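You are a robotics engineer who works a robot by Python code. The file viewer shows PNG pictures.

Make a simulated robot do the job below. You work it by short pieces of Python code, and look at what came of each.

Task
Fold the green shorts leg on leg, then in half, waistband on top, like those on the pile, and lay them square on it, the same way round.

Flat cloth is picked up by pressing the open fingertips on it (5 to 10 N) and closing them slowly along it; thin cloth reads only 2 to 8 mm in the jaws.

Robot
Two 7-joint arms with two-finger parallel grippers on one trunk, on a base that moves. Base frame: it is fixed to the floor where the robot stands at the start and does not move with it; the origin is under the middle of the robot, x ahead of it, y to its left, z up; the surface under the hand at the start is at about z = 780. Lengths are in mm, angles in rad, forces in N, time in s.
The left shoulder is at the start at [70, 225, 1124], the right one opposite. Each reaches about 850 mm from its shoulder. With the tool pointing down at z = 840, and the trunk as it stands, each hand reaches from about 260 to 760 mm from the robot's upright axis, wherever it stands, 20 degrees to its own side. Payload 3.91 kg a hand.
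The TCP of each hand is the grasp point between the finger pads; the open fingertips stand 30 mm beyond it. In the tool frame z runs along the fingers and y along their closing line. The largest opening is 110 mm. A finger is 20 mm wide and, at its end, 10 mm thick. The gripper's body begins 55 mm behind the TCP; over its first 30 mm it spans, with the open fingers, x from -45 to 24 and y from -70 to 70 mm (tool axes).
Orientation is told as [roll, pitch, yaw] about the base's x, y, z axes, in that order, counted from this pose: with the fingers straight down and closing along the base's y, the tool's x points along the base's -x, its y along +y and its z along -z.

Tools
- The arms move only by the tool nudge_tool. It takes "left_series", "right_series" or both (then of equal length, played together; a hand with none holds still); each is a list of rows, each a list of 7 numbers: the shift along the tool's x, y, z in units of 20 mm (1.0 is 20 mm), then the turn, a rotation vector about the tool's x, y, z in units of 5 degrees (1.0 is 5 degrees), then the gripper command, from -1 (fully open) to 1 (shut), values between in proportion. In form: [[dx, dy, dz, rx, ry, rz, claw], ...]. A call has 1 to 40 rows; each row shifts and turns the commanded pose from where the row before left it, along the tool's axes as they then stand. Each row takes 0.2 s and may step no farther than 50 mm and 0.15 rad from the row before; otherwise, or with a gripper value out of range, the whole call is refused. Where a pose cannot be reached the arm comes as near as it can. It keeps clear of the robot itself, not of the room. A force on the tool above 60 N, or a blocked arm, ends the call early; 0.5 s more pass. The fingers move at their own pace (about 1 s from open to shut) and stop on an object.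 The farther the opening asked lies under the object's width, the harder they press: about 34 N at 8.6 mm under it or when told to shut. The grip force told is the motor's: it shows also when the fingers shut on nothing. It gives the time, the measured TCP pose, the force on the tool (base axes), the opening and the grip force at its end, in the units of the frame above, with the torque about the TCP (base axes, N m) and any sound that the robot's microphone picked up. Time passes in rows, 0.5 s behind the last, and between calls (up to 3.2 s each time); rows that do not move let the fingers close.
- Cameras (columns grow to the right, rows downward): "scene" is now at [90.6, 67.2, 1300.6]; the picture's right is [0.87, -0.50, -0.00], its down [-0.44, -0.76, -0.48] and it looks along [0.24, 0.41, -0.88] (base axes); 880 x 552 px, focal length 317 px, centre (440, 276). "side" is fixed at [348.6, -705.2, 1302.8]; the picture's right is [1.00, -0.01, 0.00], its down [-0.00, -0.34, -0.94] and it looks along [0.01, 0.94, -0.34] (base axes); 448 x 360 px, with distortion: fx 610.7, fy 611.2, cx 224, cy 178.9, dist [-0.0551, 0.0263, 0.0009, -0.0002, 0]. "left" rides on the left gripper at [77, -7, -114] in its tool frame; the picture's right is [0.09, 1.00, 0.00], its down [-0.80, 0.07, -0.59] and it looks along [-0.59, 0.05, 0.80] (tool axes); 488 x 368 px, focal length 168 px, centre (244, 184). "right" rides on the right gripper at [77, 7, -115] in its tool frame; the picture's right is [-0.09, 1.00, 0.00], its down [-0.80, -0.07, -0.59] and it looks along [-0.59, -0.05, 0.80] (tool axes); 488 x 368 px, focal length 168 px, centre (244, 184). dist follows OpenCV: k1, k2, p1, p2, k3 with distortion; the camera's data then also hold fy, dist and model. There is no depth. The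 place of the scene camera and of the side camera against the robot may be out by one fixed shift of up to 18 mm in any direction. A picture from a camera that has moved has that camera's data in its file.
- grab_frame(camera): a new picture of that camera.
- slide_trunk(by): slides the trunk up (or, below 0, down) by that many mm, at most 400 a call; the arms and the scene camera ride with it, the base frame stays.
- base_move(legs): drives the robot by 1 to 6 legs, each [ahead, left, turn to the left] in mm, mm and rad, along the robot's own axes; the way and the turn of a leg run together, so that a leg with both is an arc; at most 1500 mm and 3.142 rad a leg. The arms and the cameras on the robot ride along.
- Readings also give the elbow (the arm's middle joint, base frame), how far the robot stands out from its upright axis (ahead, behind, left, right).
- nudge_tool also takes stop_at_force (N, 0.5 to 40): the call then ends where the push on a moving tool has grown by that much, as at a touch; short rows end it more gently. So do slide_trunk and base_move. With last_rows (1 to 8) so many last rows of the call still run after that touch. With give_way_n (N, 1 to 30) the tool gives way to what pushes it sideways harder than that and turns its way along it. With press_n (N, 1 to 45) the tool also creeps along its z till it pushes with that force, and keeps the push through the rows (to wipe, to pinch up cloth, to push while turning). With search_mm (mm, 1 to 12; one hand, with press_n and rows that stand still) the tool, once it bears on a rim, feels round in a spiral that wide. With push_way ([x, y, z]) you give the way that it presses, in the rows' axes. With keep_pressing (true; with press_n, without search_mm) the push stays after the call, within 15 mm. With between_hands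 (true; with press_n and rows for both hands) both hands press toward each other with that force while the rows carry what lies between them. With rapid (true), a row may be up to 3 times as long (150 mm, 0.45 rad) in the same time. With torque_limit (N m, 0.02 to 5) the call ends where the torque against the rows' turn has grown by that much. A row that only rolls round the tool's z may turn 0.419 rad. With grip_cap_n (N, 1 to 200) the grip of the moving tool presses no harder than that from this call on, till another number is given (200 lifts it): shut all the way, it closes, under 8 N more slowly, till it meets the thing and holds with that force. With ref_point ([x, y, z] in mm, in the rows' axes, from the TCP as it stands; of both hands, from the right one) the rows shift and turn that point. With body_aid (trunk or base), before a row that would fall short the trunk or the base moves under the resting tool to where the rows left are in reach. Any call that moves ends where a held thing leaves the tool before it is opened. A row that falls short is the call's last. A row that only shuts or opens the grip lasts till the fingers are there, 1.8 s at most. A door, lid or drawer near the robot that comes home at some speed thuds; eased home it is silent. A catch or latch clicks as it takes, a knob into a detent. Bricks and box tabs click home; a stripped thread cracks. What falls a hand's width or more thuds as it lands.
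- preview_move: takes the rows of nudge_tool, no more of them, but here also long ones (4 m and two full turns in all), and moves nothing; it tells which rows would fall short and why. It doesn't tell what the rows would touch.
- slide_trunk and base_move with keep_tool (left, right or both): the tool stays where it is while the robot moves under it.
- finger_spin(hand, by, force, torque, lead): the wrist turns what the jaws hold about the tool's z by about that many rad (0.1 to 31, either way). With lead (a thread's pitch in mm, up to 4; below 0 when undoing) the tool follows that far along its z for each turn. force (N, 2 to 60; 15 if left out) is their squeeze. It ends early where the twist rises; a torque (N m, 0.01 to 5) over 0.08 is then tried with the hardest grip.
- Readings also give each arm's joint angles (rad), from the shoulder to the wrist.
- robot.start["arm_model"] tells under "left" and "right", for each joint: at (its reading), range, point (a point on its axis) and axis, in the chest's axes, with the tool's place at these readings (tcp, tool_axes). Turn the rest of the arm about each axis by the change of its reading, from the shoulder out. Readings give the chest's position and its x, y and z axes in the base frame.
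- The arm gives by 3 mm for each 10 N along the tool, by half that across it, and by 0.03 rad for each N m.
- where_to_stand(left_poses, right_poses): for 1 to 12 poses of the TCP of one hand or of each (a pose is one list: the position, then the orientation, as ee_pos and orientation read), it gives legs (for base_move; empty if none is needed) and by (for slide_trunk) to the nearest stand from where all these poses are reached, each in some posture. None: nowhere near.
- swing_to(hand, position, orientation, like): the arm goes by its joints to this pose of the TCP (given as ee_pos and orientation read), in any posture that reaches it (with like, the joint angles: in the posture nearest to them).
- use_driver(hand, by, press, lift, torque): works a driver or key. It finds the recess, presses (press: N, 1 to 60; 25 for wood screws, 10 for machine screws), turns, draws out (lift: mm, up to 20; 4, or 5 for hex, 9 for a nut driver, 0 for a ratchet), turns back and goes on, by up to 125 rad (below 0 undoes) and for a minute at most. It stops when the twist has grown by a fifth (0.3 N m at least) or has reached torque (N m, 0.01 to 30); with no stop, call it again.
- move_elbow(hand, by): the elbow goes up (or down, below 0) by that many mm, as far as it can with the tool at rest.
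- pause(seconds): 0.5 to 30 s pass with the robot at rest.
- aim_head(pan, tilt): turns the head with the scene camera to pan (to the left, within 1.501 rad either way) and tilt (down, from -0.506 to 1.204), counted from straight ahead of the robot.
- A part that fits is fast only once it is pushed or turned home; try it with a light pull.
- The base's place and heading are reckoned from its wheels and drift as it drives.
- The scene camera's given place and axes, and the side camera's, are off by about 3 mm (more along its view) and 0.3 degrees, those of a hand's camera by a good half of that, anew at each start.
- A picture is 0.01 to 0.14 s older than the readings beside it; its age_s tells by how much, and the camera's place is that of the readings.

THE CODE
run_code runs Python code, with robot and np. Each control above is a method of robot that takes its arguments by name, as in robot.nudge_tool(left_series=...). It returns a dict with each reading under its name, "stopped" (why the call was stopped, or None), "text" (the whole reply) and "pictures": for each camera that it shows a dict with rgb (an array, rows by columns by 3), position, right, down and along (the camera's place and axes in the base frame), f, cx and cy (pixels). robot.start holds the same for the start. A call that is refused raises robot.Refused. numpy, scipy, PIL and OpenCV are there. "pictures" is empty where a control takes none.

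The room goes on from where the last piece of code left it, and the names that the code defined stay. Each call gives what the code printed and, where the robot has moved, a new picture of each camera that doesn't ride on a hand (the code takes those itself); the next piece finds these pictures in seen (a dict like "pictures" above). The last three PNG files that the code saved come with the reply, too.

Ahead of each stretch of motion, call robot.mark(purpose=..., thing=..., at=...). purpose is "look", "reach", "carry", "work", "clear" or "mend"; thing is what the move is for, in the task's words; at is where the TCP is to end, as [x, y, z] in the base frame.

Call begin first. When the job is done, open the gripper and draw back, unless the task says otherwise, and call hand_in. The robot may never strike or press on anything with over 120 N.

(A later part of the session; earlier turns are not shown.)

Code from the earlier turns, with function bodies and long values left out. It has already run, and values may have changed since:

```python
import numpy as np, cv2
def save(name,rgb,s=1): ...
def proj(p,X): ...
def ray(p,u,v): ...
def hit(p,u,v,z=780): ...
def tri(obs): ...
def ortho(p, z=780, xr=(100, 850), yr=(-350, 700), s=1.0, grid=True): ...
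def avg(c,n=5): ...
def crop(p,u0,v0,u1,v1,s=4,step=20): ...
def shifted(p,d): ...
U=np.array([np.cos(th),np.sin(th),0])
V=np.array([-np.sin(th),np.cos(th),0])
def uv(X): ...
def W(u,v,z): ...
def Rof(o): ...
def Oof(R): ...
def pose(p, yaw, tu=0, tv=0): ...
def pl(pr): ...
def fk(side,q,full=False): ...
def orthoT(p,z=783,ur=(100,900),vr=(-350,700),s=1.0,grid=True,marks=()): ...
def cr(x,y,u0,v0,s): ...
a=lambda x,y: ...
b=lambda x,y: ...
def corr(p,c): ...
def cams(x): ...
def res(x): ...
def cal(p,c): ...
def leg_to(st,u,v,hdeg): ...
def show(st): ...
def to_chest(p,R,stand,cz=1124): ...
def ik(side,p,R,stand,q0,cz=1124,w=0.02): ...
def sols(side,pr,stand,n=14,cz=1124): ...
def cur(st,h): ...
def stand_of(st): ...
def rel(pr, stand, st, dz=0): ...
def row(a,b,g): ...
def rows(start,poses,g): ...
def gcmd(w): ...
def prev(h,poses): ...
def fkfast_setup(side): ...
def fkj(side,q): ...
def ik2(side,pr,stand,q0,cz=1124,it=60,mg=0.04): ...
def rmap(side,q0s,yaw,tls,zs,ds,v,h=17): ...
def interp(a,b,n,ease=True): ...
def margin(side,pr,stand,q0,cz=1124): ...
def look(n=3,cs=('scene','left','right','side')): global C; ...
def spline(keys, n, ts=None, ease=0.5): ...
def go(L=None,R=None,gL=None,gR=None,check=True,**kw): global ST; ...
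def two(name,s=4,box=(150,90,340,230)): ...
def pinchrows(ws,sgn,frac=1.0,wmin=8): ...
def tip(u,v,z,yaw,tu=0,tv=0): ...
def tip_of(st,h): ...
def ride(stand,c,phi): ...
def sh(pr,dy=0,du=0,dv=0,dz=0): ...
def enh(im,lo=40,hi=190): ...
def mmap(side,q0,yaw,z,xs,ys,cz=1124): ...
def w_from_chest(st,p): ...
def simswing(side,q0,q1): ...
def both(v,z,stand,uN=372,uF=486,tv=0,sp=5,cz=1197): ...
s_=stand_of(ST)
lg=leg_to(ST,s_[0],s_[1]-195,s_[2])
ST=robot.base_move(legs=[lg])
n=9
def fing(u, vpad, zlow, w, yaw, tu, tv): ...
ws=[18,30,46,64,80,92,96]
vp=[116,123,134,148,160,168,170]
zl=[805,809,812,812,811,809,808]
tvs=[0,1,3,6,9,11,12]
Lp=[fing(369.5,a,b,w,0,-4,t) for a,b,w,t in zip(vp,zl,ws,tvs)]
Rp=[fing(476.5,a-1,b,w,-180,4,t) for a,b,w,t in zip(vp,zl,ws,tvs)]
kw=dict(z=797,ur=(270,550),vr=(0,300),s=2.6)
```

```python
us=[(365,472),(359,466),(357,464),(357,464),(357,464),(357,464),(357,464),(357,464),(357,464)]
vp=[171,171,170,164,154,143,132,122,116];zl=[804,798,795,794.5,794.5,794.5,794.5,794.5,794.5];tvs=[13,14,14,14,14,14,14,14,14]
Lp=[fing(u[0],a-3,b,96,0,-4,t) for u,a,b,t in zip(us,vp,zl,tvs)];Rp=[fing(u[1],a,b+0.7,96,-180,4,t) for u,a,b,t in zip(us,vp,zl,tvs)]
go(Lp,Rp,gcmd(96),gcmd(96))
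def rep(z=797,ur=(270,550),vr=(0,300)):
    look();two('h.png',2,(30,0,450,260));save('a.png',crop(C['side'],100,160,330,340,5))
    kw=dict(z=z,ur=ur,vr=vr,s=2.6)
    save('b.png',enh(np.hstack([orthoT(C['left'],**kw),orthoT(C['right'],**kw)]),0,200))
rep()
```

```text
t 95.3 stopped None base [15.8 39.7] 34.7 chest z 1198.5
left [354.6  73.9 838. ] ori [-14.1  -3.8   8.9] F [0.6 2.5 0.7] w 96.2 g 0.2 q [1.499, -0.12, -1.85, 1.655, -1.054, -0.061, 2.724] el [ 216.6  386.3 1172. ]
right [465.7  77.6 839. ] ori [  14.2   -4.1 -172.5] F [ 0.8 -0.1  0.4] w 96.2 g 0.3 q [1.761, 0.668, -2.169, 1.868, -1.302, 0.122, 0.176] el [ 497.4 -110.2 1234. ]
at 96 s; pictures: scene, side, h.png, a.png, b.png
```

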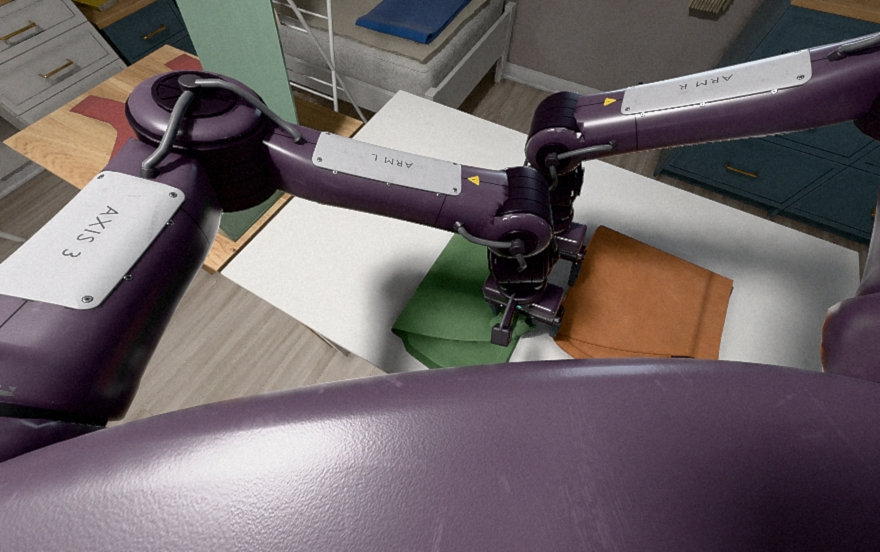

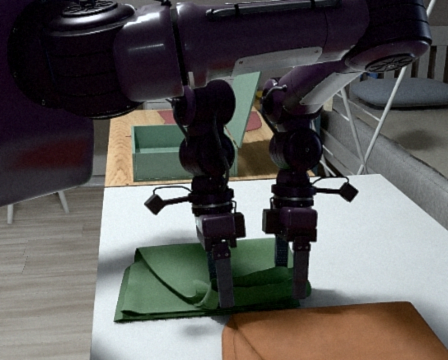

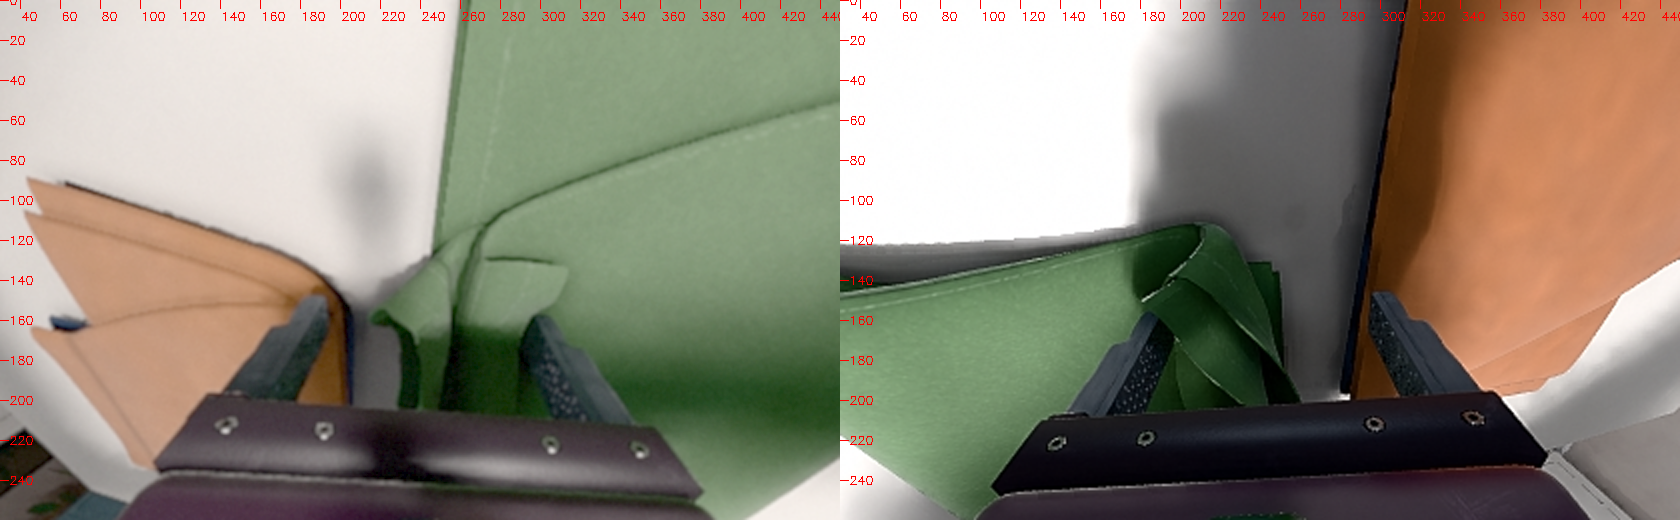

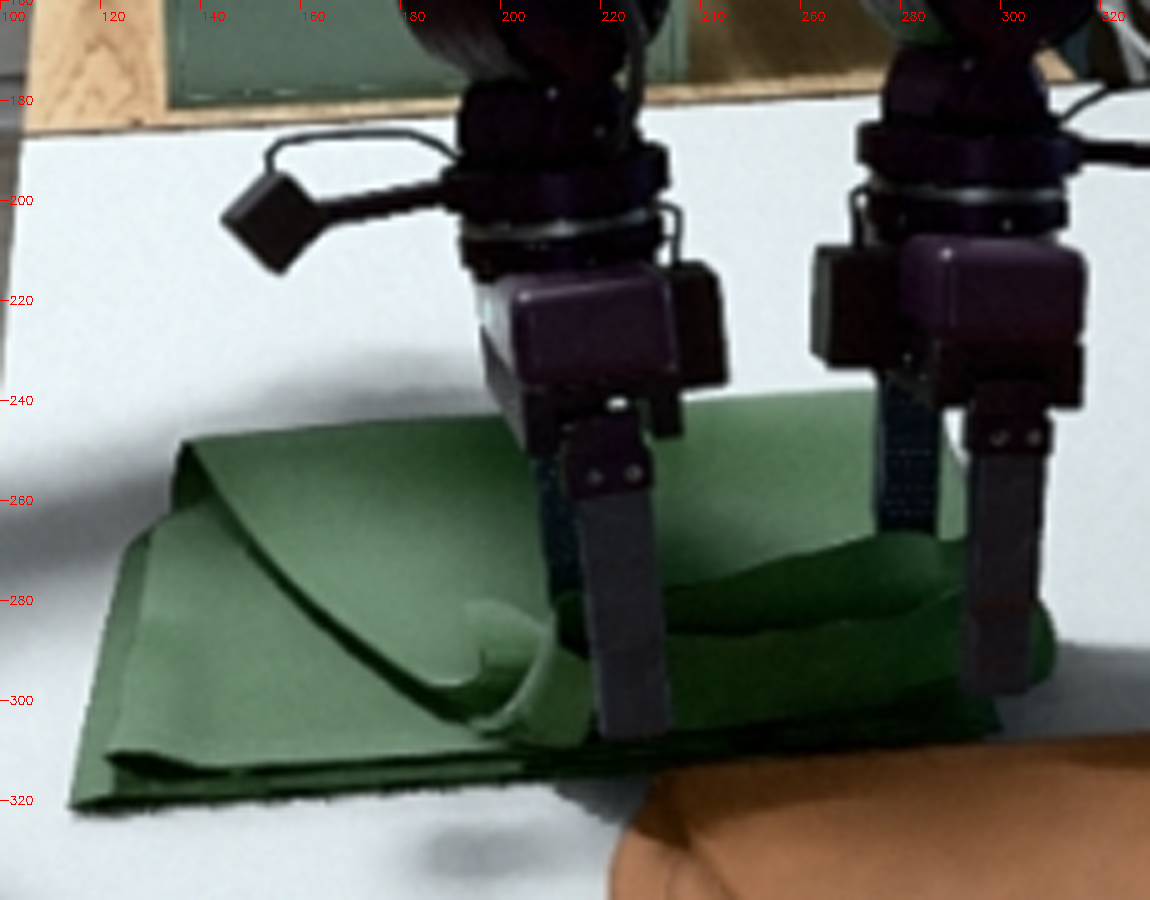

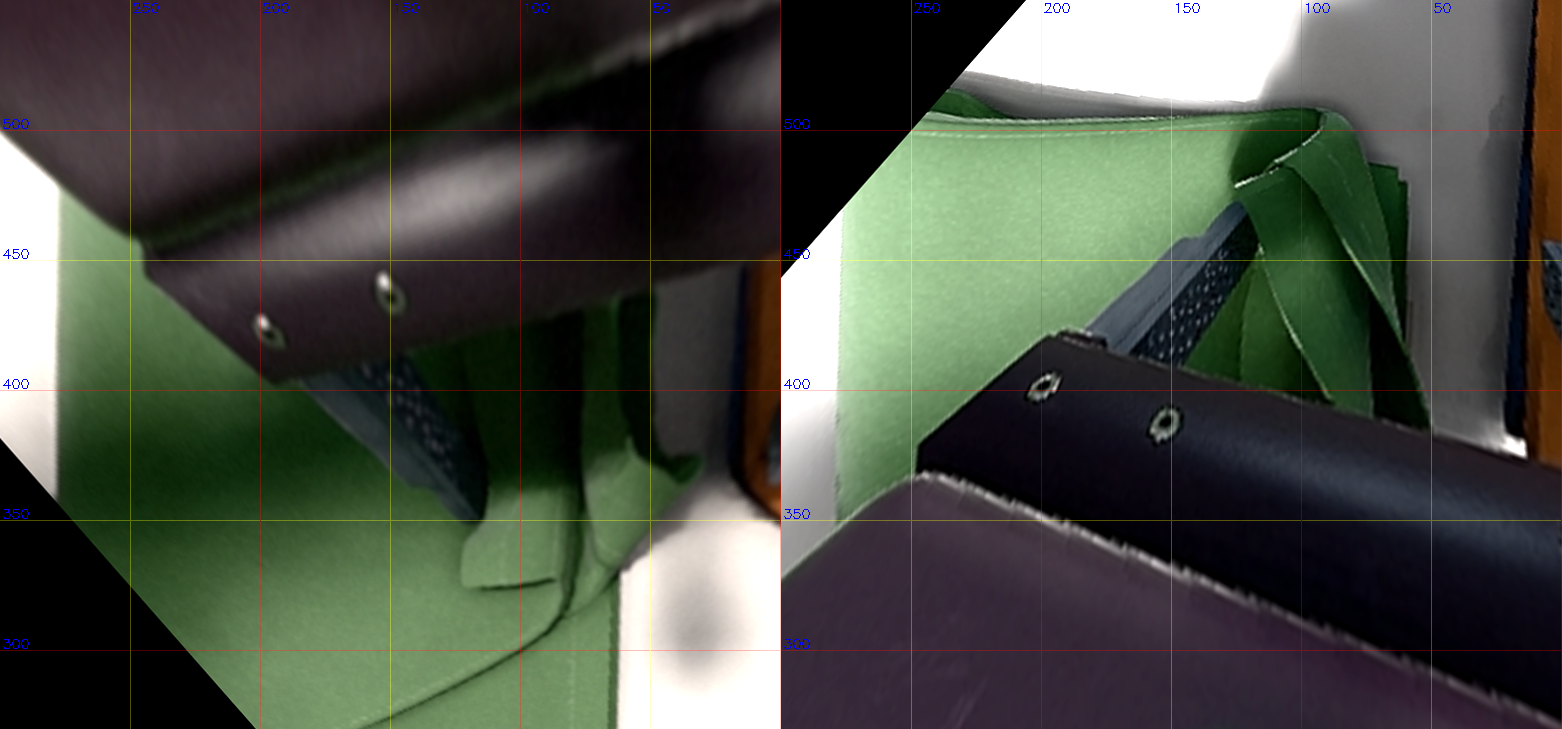

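```python
vp=[110,101,92,84,80];tvs=[15,16,17,17,17]
Lp=[fing(357,a-3,794.5,96,0,-4,t) for a,t in zip(vp,tvs)];Rp=[fing(464,a,795.2,96,-180,4,t) for a,t in zip(vp,tvs)]
go(Lp,Rp,gcmd(96),gcmd(96));rep(vr=(-20,280))
```

```text
t 97.3 stopped None base [15.8 39.7] 34.7 chest z 1199.0
left [354.3  39.5 840.7] ori [-16.8  -3.9   8.7] F [4.3 1.8 0.5] w 96.2 g 0.0 q [1.424, -0.168, -1.794, 1.611, -1.077, -0.101, 2.705] el [ 219.6  371.8 1152. ]
right [467.3  42.6 841.8] ori [  17.    -3.9 -172.8] F [ 1.3 -0.1  0.8] w 96.2 g 0.1 q [1.801, 0.726, -2.227, 1.923, -1.323, 0.112, 0.162] el [ 495.9 -128.2 1241. ]
at 98 s; pictures: scene, side, h.png, a.png, b.png
```

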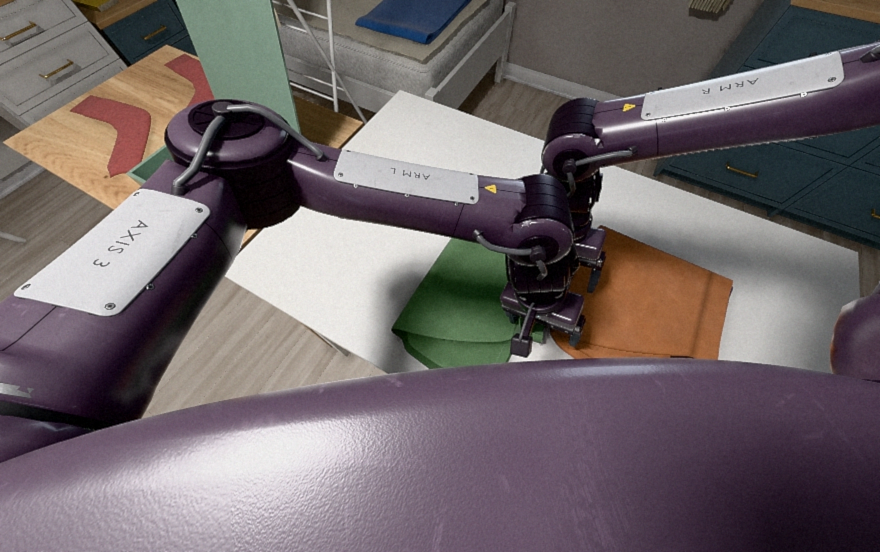

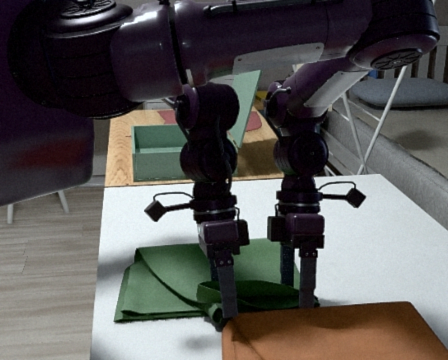

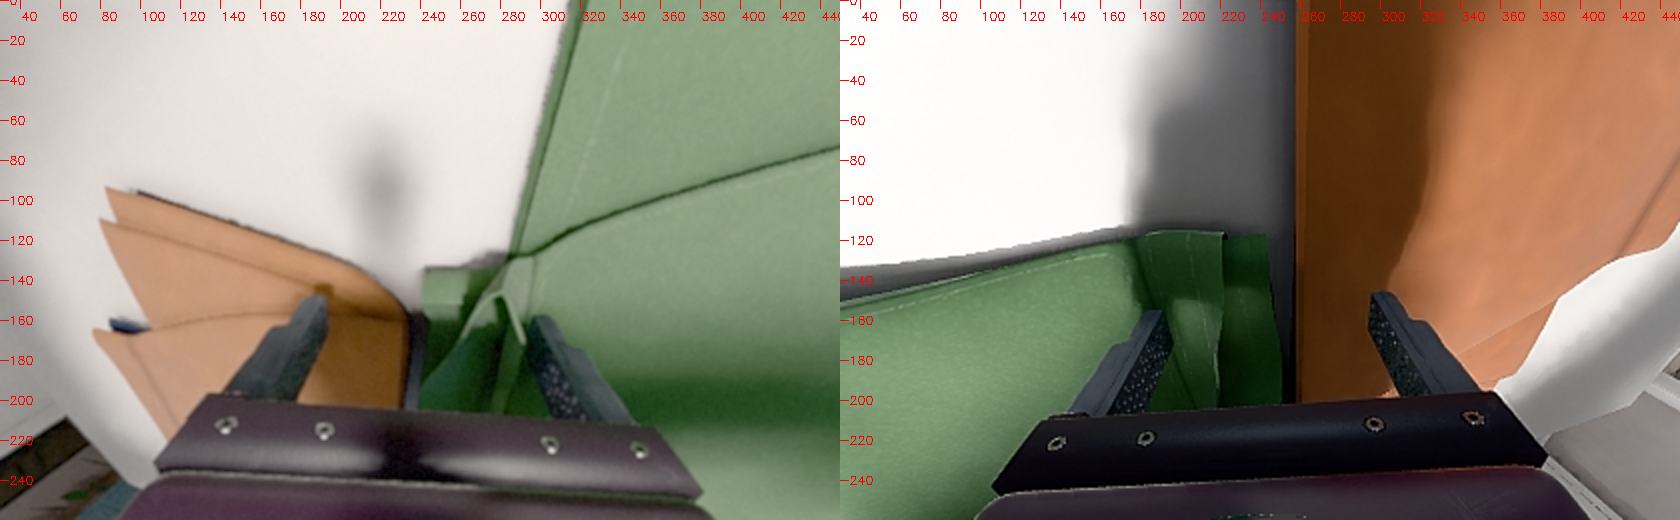

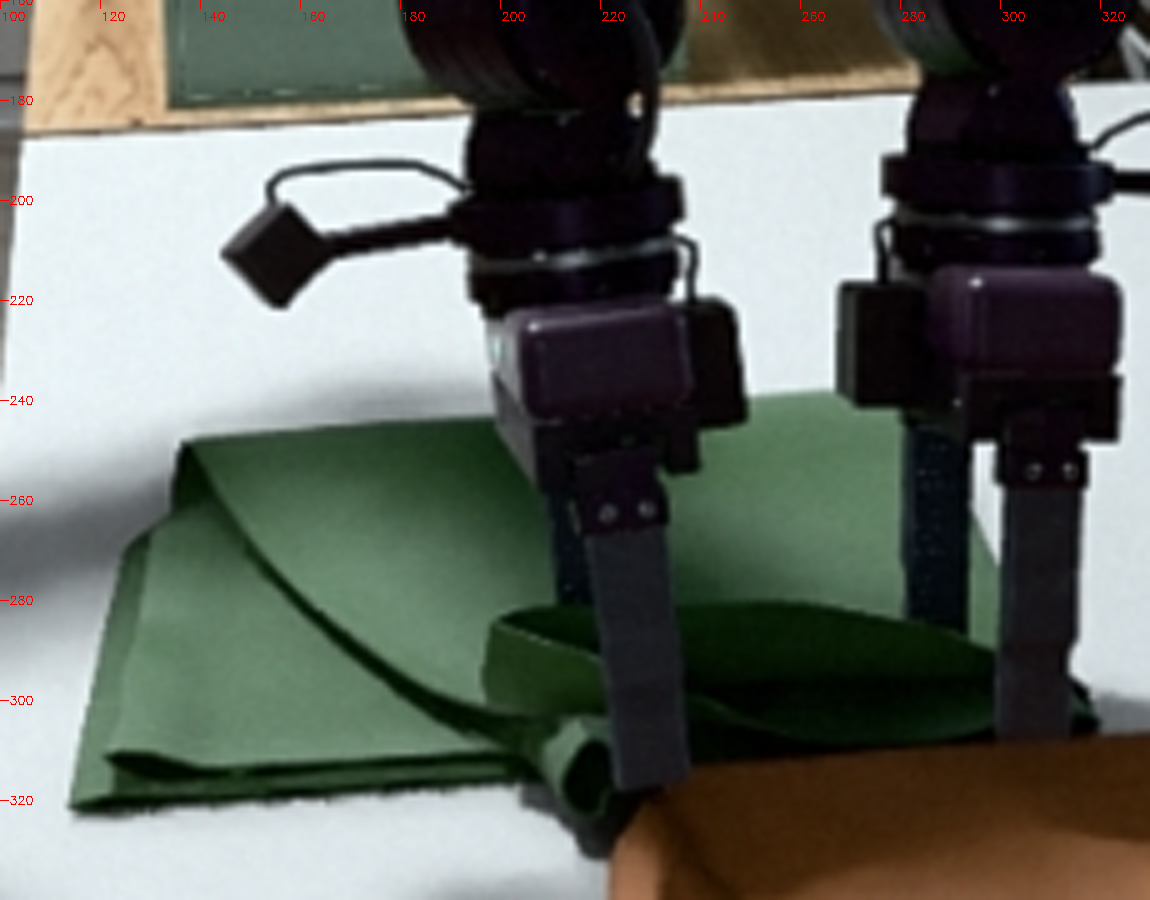

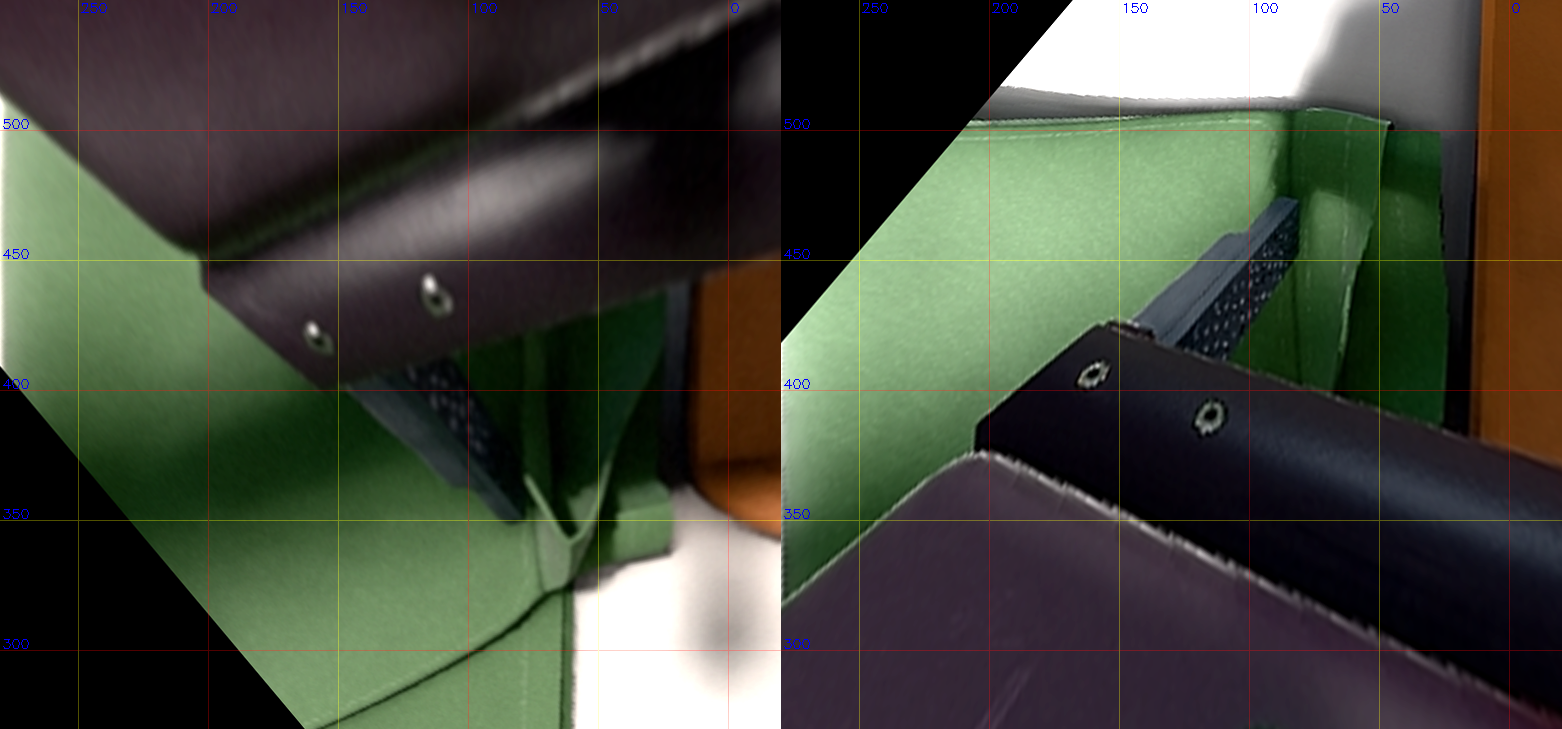

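```python
vp=[73,65,58,54,54,60,72];zl=[795.5,796.5,798,802,814,832,850];tvs=[17,17,17,17,16,14,11]
us=[(357,464)]*4+[(355,465),(350,467),(342,470)]
Lp=[fing(u[0],a-3,b,96,0,-4,t) for u,a,b,t in zip(us,vp,zl,tvs)];Rp=[fing(u[1],a+2,b+1,96,-180,4,t) for u,a,b,t in zip(us,vp,zl,tvs)]
go(Lp,Rp,gcmd(96),gcmd(96));rep(z=792,vr=(-20,280))
```

```text
t 99.6 stopped None base [15.7 39.7] 34.7 chest z 1196.9
left [339.3  27.8 891.2] ori [-11.   -4.1   8.3] F [ 2.2 -0.  -0.3] w 96.2 g 0.1 q [1.511, -0.251, -1.679, 1.662, -1.278, -0.087, 2.859] el [ 230.5  349.  1178. ]
right [471.7  32.9 892. ] ori [  11.1   -3.7 -172.1] F [ 0.6 -0.3 -0.1] w 96.2 g 0.1 q [1.946, 0.901, -2.187, 2.061, -1.372, 0.141, 0.113] el [ 483.1 -182.9 1259. ]
at 100 s; pictures: scene, side, h.png, a.png, b.png
```

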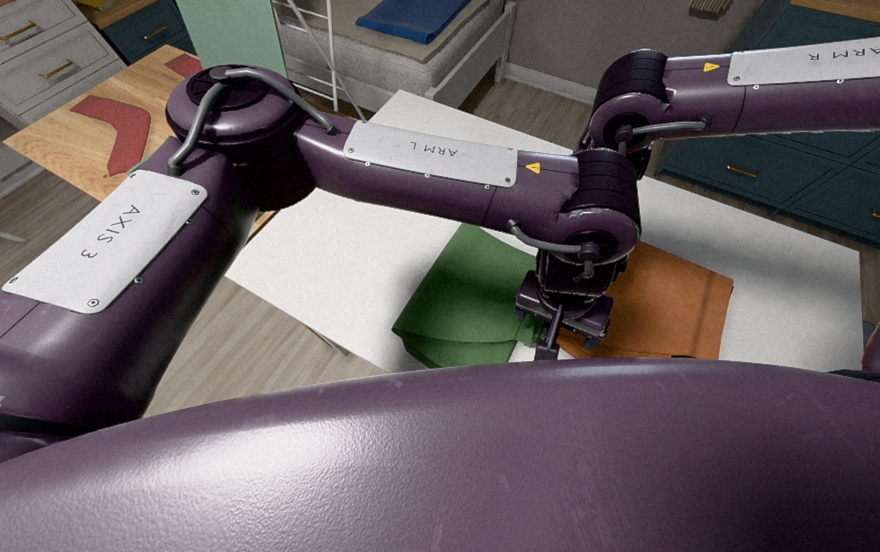

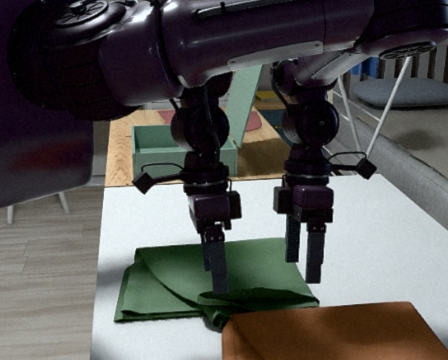

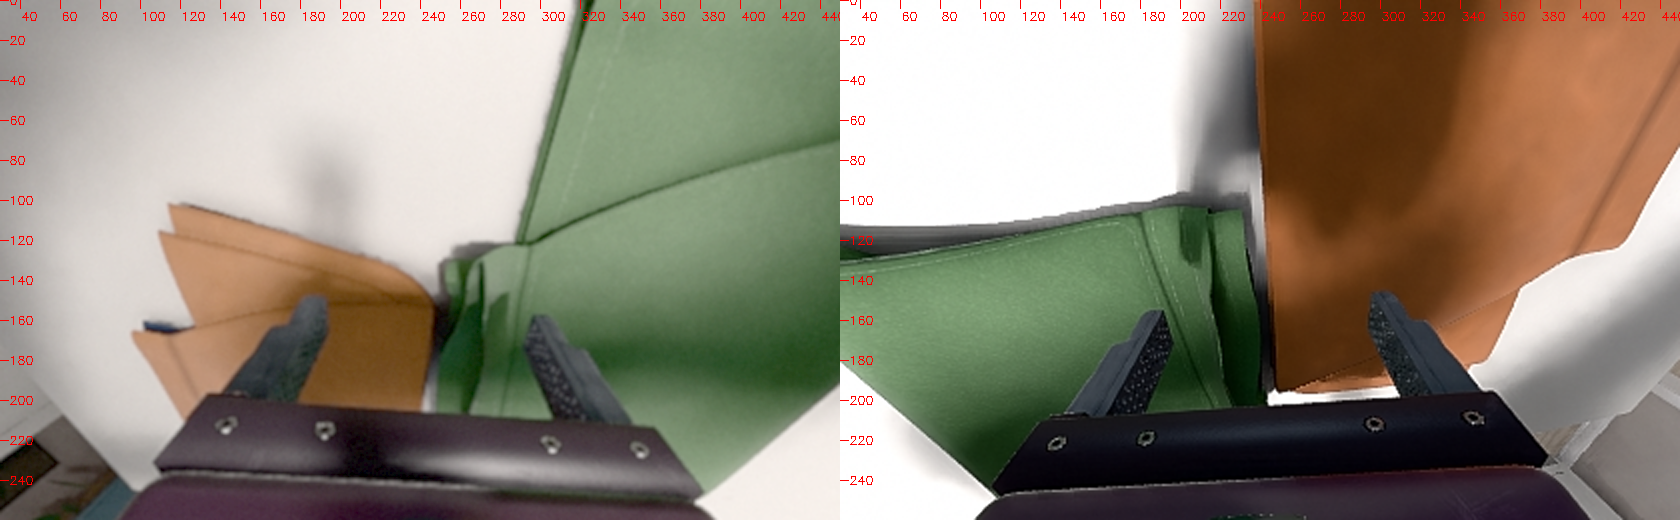

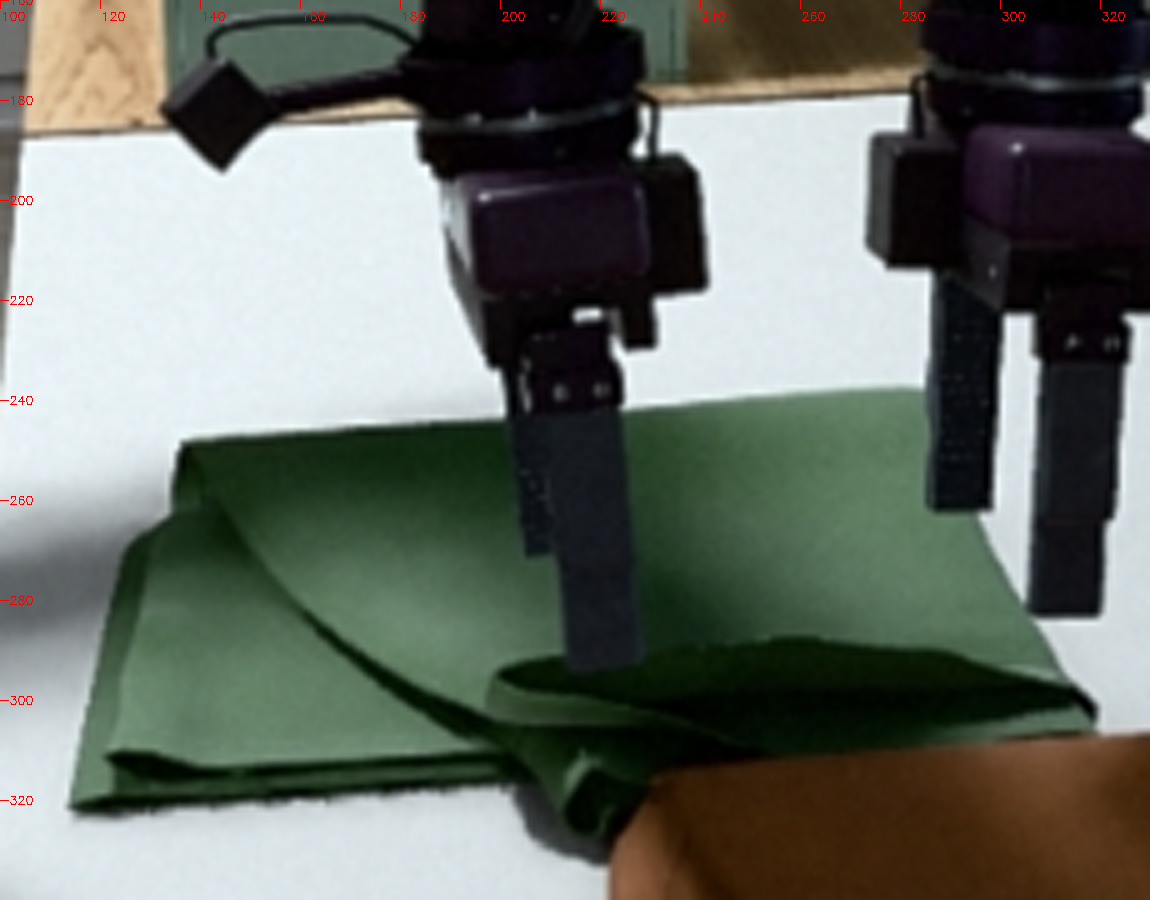

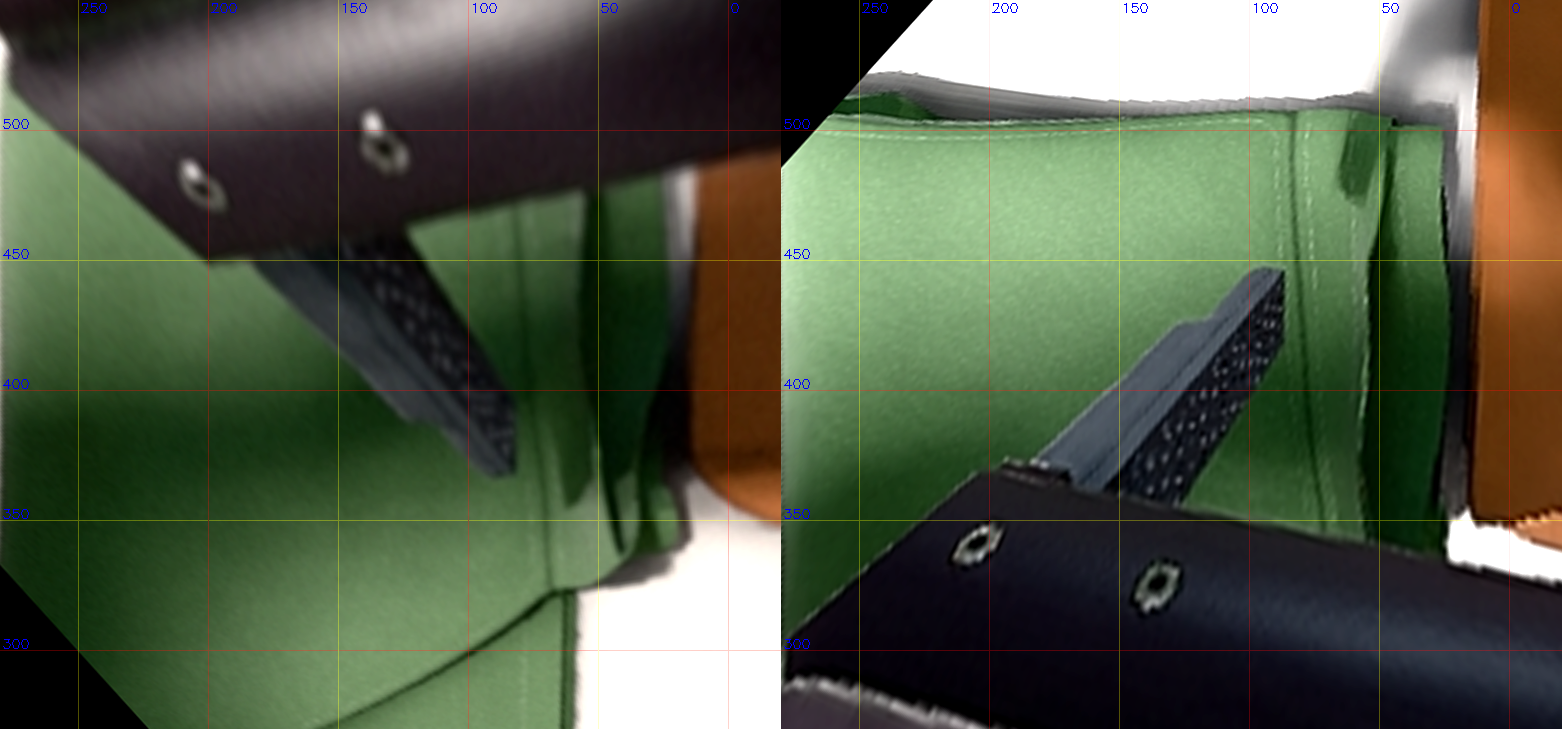

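```python
def handcam(side,p,R):
    p0,R0_=cur(ST,side);c=C[side];q=dict(c);M=R@R0_.T
    q['position']=p+M@(c['position']-p0)
    for k in('right','down','along'):q[k]=M@c[k]
    return q
cc=handcam('right',*pose(W(180.6,73.2,865.6),-90,-36))
for z in (30,150,300):print(z,[uv(hit(cc,a,b,z))[:2]-[-156.4,372.8] for a,b in((61,20),(61,50),(58,66),(50,77))])
print('leg',[uv(hit(C['scene'],352,353,z)) for z in (0,300,600,700)],[uv(hit(C['scene'],305,322,z)) for z in (600,700,750)])
qL0=np.array(ST['left_joint angles']);qR0=np.array(ST['right_joint angles'])
for cz in (1280,1380):
  for st_ in ((40,-150,35),(70,-130,35),(40,-150,25),(70,-120,25)):
    print(cz,st_,[both(v,z,st_,405,611,tv=t,sp=0,cz=cz) for v,z,t in((-235,1035,45),(-235,1035,30),(-130,925,35),(-30,822,30),(-10,830,10))])
```

```text
30 [array([247.1, -68.9]), array([ 205. , -141.6]), array([ 173.4, -182.6]), array([ 136.2, -210.1])]
150 [array([250.7, -88.7]), array([ 214.1, -152.1]), array([ 186.5, -187.8]), array([ 154.1, -211.7])]
300 [array([ 255.3, -113.5]), array([ 225.4, -165.2]), array([ 202.9, -194.3]), array([ 176.5, -213.8])]
leg [array([219.1, 599.8,   0. ]), array([196.9, 491.4, 300. ]), array([174.7, 383. , 600. ]), array([167.3, 346.9, 700. ])] [array([181.4, 532.8, 600. ]), array([173.1, 477. , 700. ]), array([169. , 449.1, 750. ])]
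1280 (40, -150, 35) [(0.25, -1), (0.13, -1), (0.25, 0.03), (0.25, -1), (0.25, 0.25)]
1280 (70, -130, 35) [(0.25, -1), (0.13, -1), (0.25, 0.03), (0.25, 0.08), (0.25, 0.25)]
1280 (40, -150, 25) [(0.25, -1), (0.18, -1), (0.25, -1), (0.25, -1), (0.25, 0.25)]
1280 (70, -120, 25) [(0.25, -1), (0.13, 0.03), (0.25, 0.03), (0.25, -1), (0.25, 0.25)]
1380 (40, -150, 35) [(0.25, -1), (0.13, 0.03), (0.25, 0.03), (0.25, -1), (0.25, 0.25)]
1380 (70, -130, 35) [(0.25, -1), (0.13, 0.03), (0.25, 0.08), (0.25, -1), (0.25, 0.25)]
1380 (40, -150, 25) [(0.25, -1), (0.25, 0.08), (0.25, -1), (0.25, -1), (0.25, -1)]
1380 (70, -120, 25) [(0.25, -1), (0.25, 0.08), (0.25, 0.03), (0.25, -1), (0.25, 0.25)]
at 100 s; pictures: none, as the robot has not moved
```

```python
tl=(0,10,20,30,40)
for cz,st_ in ((1300,(50,-160,30)),(1380,(50,-160,30)),(1380,(50,-160,22))):
    print(cz,st_,tl)
    for v,z in ((-240,1035),(-130,925),(-30,822),(10,830)):
        m=[both(v,z,st_,405,611,tv=t,sp=0,cz=cz) for t in tl];print('  ',v,z,'L',[a[0] for a in m],'R',[a[1] for a in m])
print('grasp, from here')
for cz,v,z in((1197,255,786),(1197,235,790),(1197,170,870),(1197,100,900)):
    m=[both(v,z,stand_of(ST),272,478,tv=t,sp=0,cz=cz) for t in tl];print('  ',v,z,'L',[a[0] for a in m],'R',[a[1] for a in m])
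```

```text
1300 (50, -160, 30) (0, 10, 20, 30, 40)
   -240 1035 L [-1, -1, 0.13, 0.25, 0.25] R [0.13, 0.08, 0.03, -1, -1]
   -130 925 L [0.13, 0.25, 0.25, 0.25, 0.25] R [0.25, 0.25, 0.18, 0.08, -1]
   -30 822 L [0.25, 0.25, 0.25, 0.25, 0.25] R [0.25, 0.25, 0.13, -1, -1]
   10 830 L [0.25, 0.25, 0.25, 0.25, 0.25] R [0.25, 0.25, -1, -1, -1]
1380 (50, -160, 30) (0, 10, 20, 30, 40)
   -240 1035 L [-1, -1, 0.13, 0.25, 0.25] R [0.25, 0.18, 0.13, 0.08, -1]
   -130 925 L [0.13, 0.25, 0.25, 0.25, 0.25] R [0.25, 0.25, 0.18, 0.08, -1]
   -30 822 L [0.25, 0.25, 0.25, 0.25, 0.25] R [0.25, 0.25, -1, -1, -1]
   10 830 L [0.25, 0.25, 0.25, 0.25, 0.25] R [0.25, -1, -1, -1, -1]
1380 (50, -160, 22) (0, 10, 20, 30, 40)
   -240 1035 L [-1, 0.08, 0.18, 0.25, 0.25] R [0.25, 0.25, 0.18, 0.08, -1]
   -130 925 L [0.18, 0.25, 0.25, 0.25, 0.25] R [0.25, 0.25, 0.18, 0.03, -1]
   -30 822 L [0.25, 0.25, 0.25, 0.25, 0.25] R [0.25, -1, -1, -1, -1]
   10 830 L [0.25, 0.25, 0.25, 0.25, 0.25] R [0.03, -1, -1, -1, -1]
grasp, from here
   255 786 L [0.25, 0.25, 0.25, 0.25, 0.25] R [0.25, 0.25, 0.18, -1, -1]
   235 790 L [0.25, 0.25, 0.25, 0.25, 0.25] R [0.25, 0.25, 0.18, -1, -1]
   170 870 L [0.08, 0.18, 0.25, 0.25, 0.25] R [0.25, 0.25, 0.18, 0.08, -1]
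   100 900 L [-1, 0.03, 0.18, 0.25, 0.25] R [0.25, 0.25, 0.18, 0.13, 0.03]
at 100 s; pictures: none, as the robot has not moved
```

```python
S0=stand_of(ST)
def plan(SC,dz):
    L=[rel(tip(272,255,830,0,0,11),S0,ST,0),rel(tip(272,255,786,0,0,11),S0,ST,0),rel(tip(272,234,788,0,0,18),S0,ST,0),rel(tip(290,140,935,0,0,22),S0,ST,0),rel(tip(290,140,935+dz,0,0,22),S0,ST,dz)]
    R=[rel(tip(478,252,830,-180,0,11),S0,ST,0),rel(tip(478,252,786,-180,0,11),S0,ST,0),rel(tip(478,231,788,-180,0,16),S0,ST,0),rel(tip(496,137,935,-180,0,14),S0,ST,0),rel(tip(496,137,935+dz,-180,0,14),S0,ST,dz)]
    for v,z,a,b in((-120,1040,26,10),(-235,1035,28,10),(-130,925,24,12),(-30,822,20,14),(5,830,10,5)):
        L.append(rel(tip(405,v,z,0,0,a),SC,ST,dz));R.append(rel(tip(611,v-3,z,-180,0,b),SC,ST,dz))
    return robot.preview_move(left_series=rows(cur(ST,'left'),L,1),right_series=rows(cur(ST,'right'),R,1))['text']
for SC in((55,-150,34.7),(55,-160,30)):
    for dz in(0,60,110):print(SC,dz,plan(SC,dz)[:330])
```

```text
(55, -150, 34.7) 0 right hand would fall short: row 7 (row 7: joint 3, 5 at its end (1 is at the shoulder); short by 43.0 mm and 0.0 rad; another posture of the arm reaches the last pose; with body_aid the robot looks for a place from which the rows are in reach)
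(55, -150, 34.7) 60 right hand would fall short: row 7 (row 7: joint 3, 5 at its end (1 is at the shoulder); short by 4.0 mm and 0.0 rad; another posture of the arm reaches the last pose; with body_aid the robot looks for a place from which the rows are in reach)
(55, -150, 34.7) 110 every row is in reach
(55, -160, 30) 0 every row is in reach
(55, -160, 30) 60 every row is in reach
(55, -160, 30) 110 every row is in reach
at 100 s; pictures: scene, side
```

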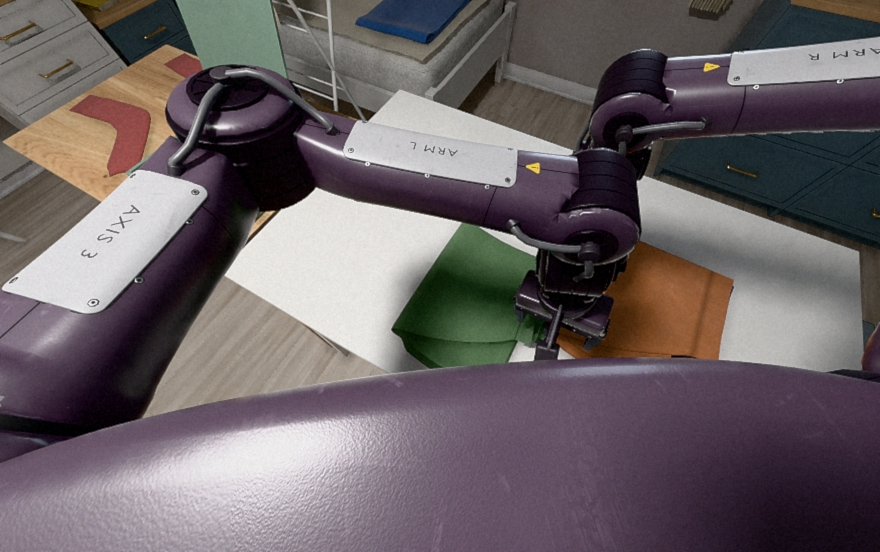

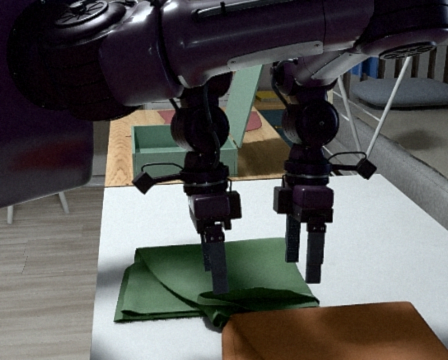

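```python
n=11
Lp=spline([cur(ST,'left'),fing(300,200,850,60,0,-2,11),fing(273,281,830,54,0,0,11),fing(273,285,808,54,0,0,11)],n,ts=[0,.45,.82,1])
Rp=spline([cur(ST,'right'),fing(474,200,850,60,-180,2,11),fing(476,277,830,54,-180,0,11),fing(476,281,808,54,-180,0,11)],n,ts=[0,.45,.82,1])
gs=[gcmd(w) for w in np.r_[np.linspace(90,54,6),[54]*5]]
robot.mark(purpose="reach",thing="folded green shorts, fold edge",at=[float(a) for a in fing(476,281,780,54,-180,0,11)[0]])
go(Lp,Rp,gs,gs)
look(5);two('h.png',2,(30,0,450,260));save('a.png',crop(C['side'],100,180,330,345,5))
kw=dict(z=793,ur=(170,560),vr=(-20,330),s=2.2)
save('b.png',enh(np.hstack([orthoT(C['scene'],**kw),orthoT(C['right'],**kw)]),0,200))
```

```text
t 102.9 stopped None base [15.8 39.7] 34.7 chest z 1195.2
left [273.7 264.7 844.3] ori [-11.2  -0.1   8.3] F [ 0.5  0.4 -1.2] w 54.2 g 0.0 q [1.473, 0.522, -1.784, 2.018, -1.218, -0.068, 2.435] el [  89.   525.7 1165. ]
right [475.8 259.6 844.1] ori [  11.    -0.2 -171.8] F [1.9 0.5 0.6] w 54.1 g 0.0 q [1.747, 0.115, -2.178, 1.328, -1.227, 0.349, 0.213] el [ 454.4   48.5 1236. ]
at 103 s; pictures: scene, side, h.png, a.png, b.png
```

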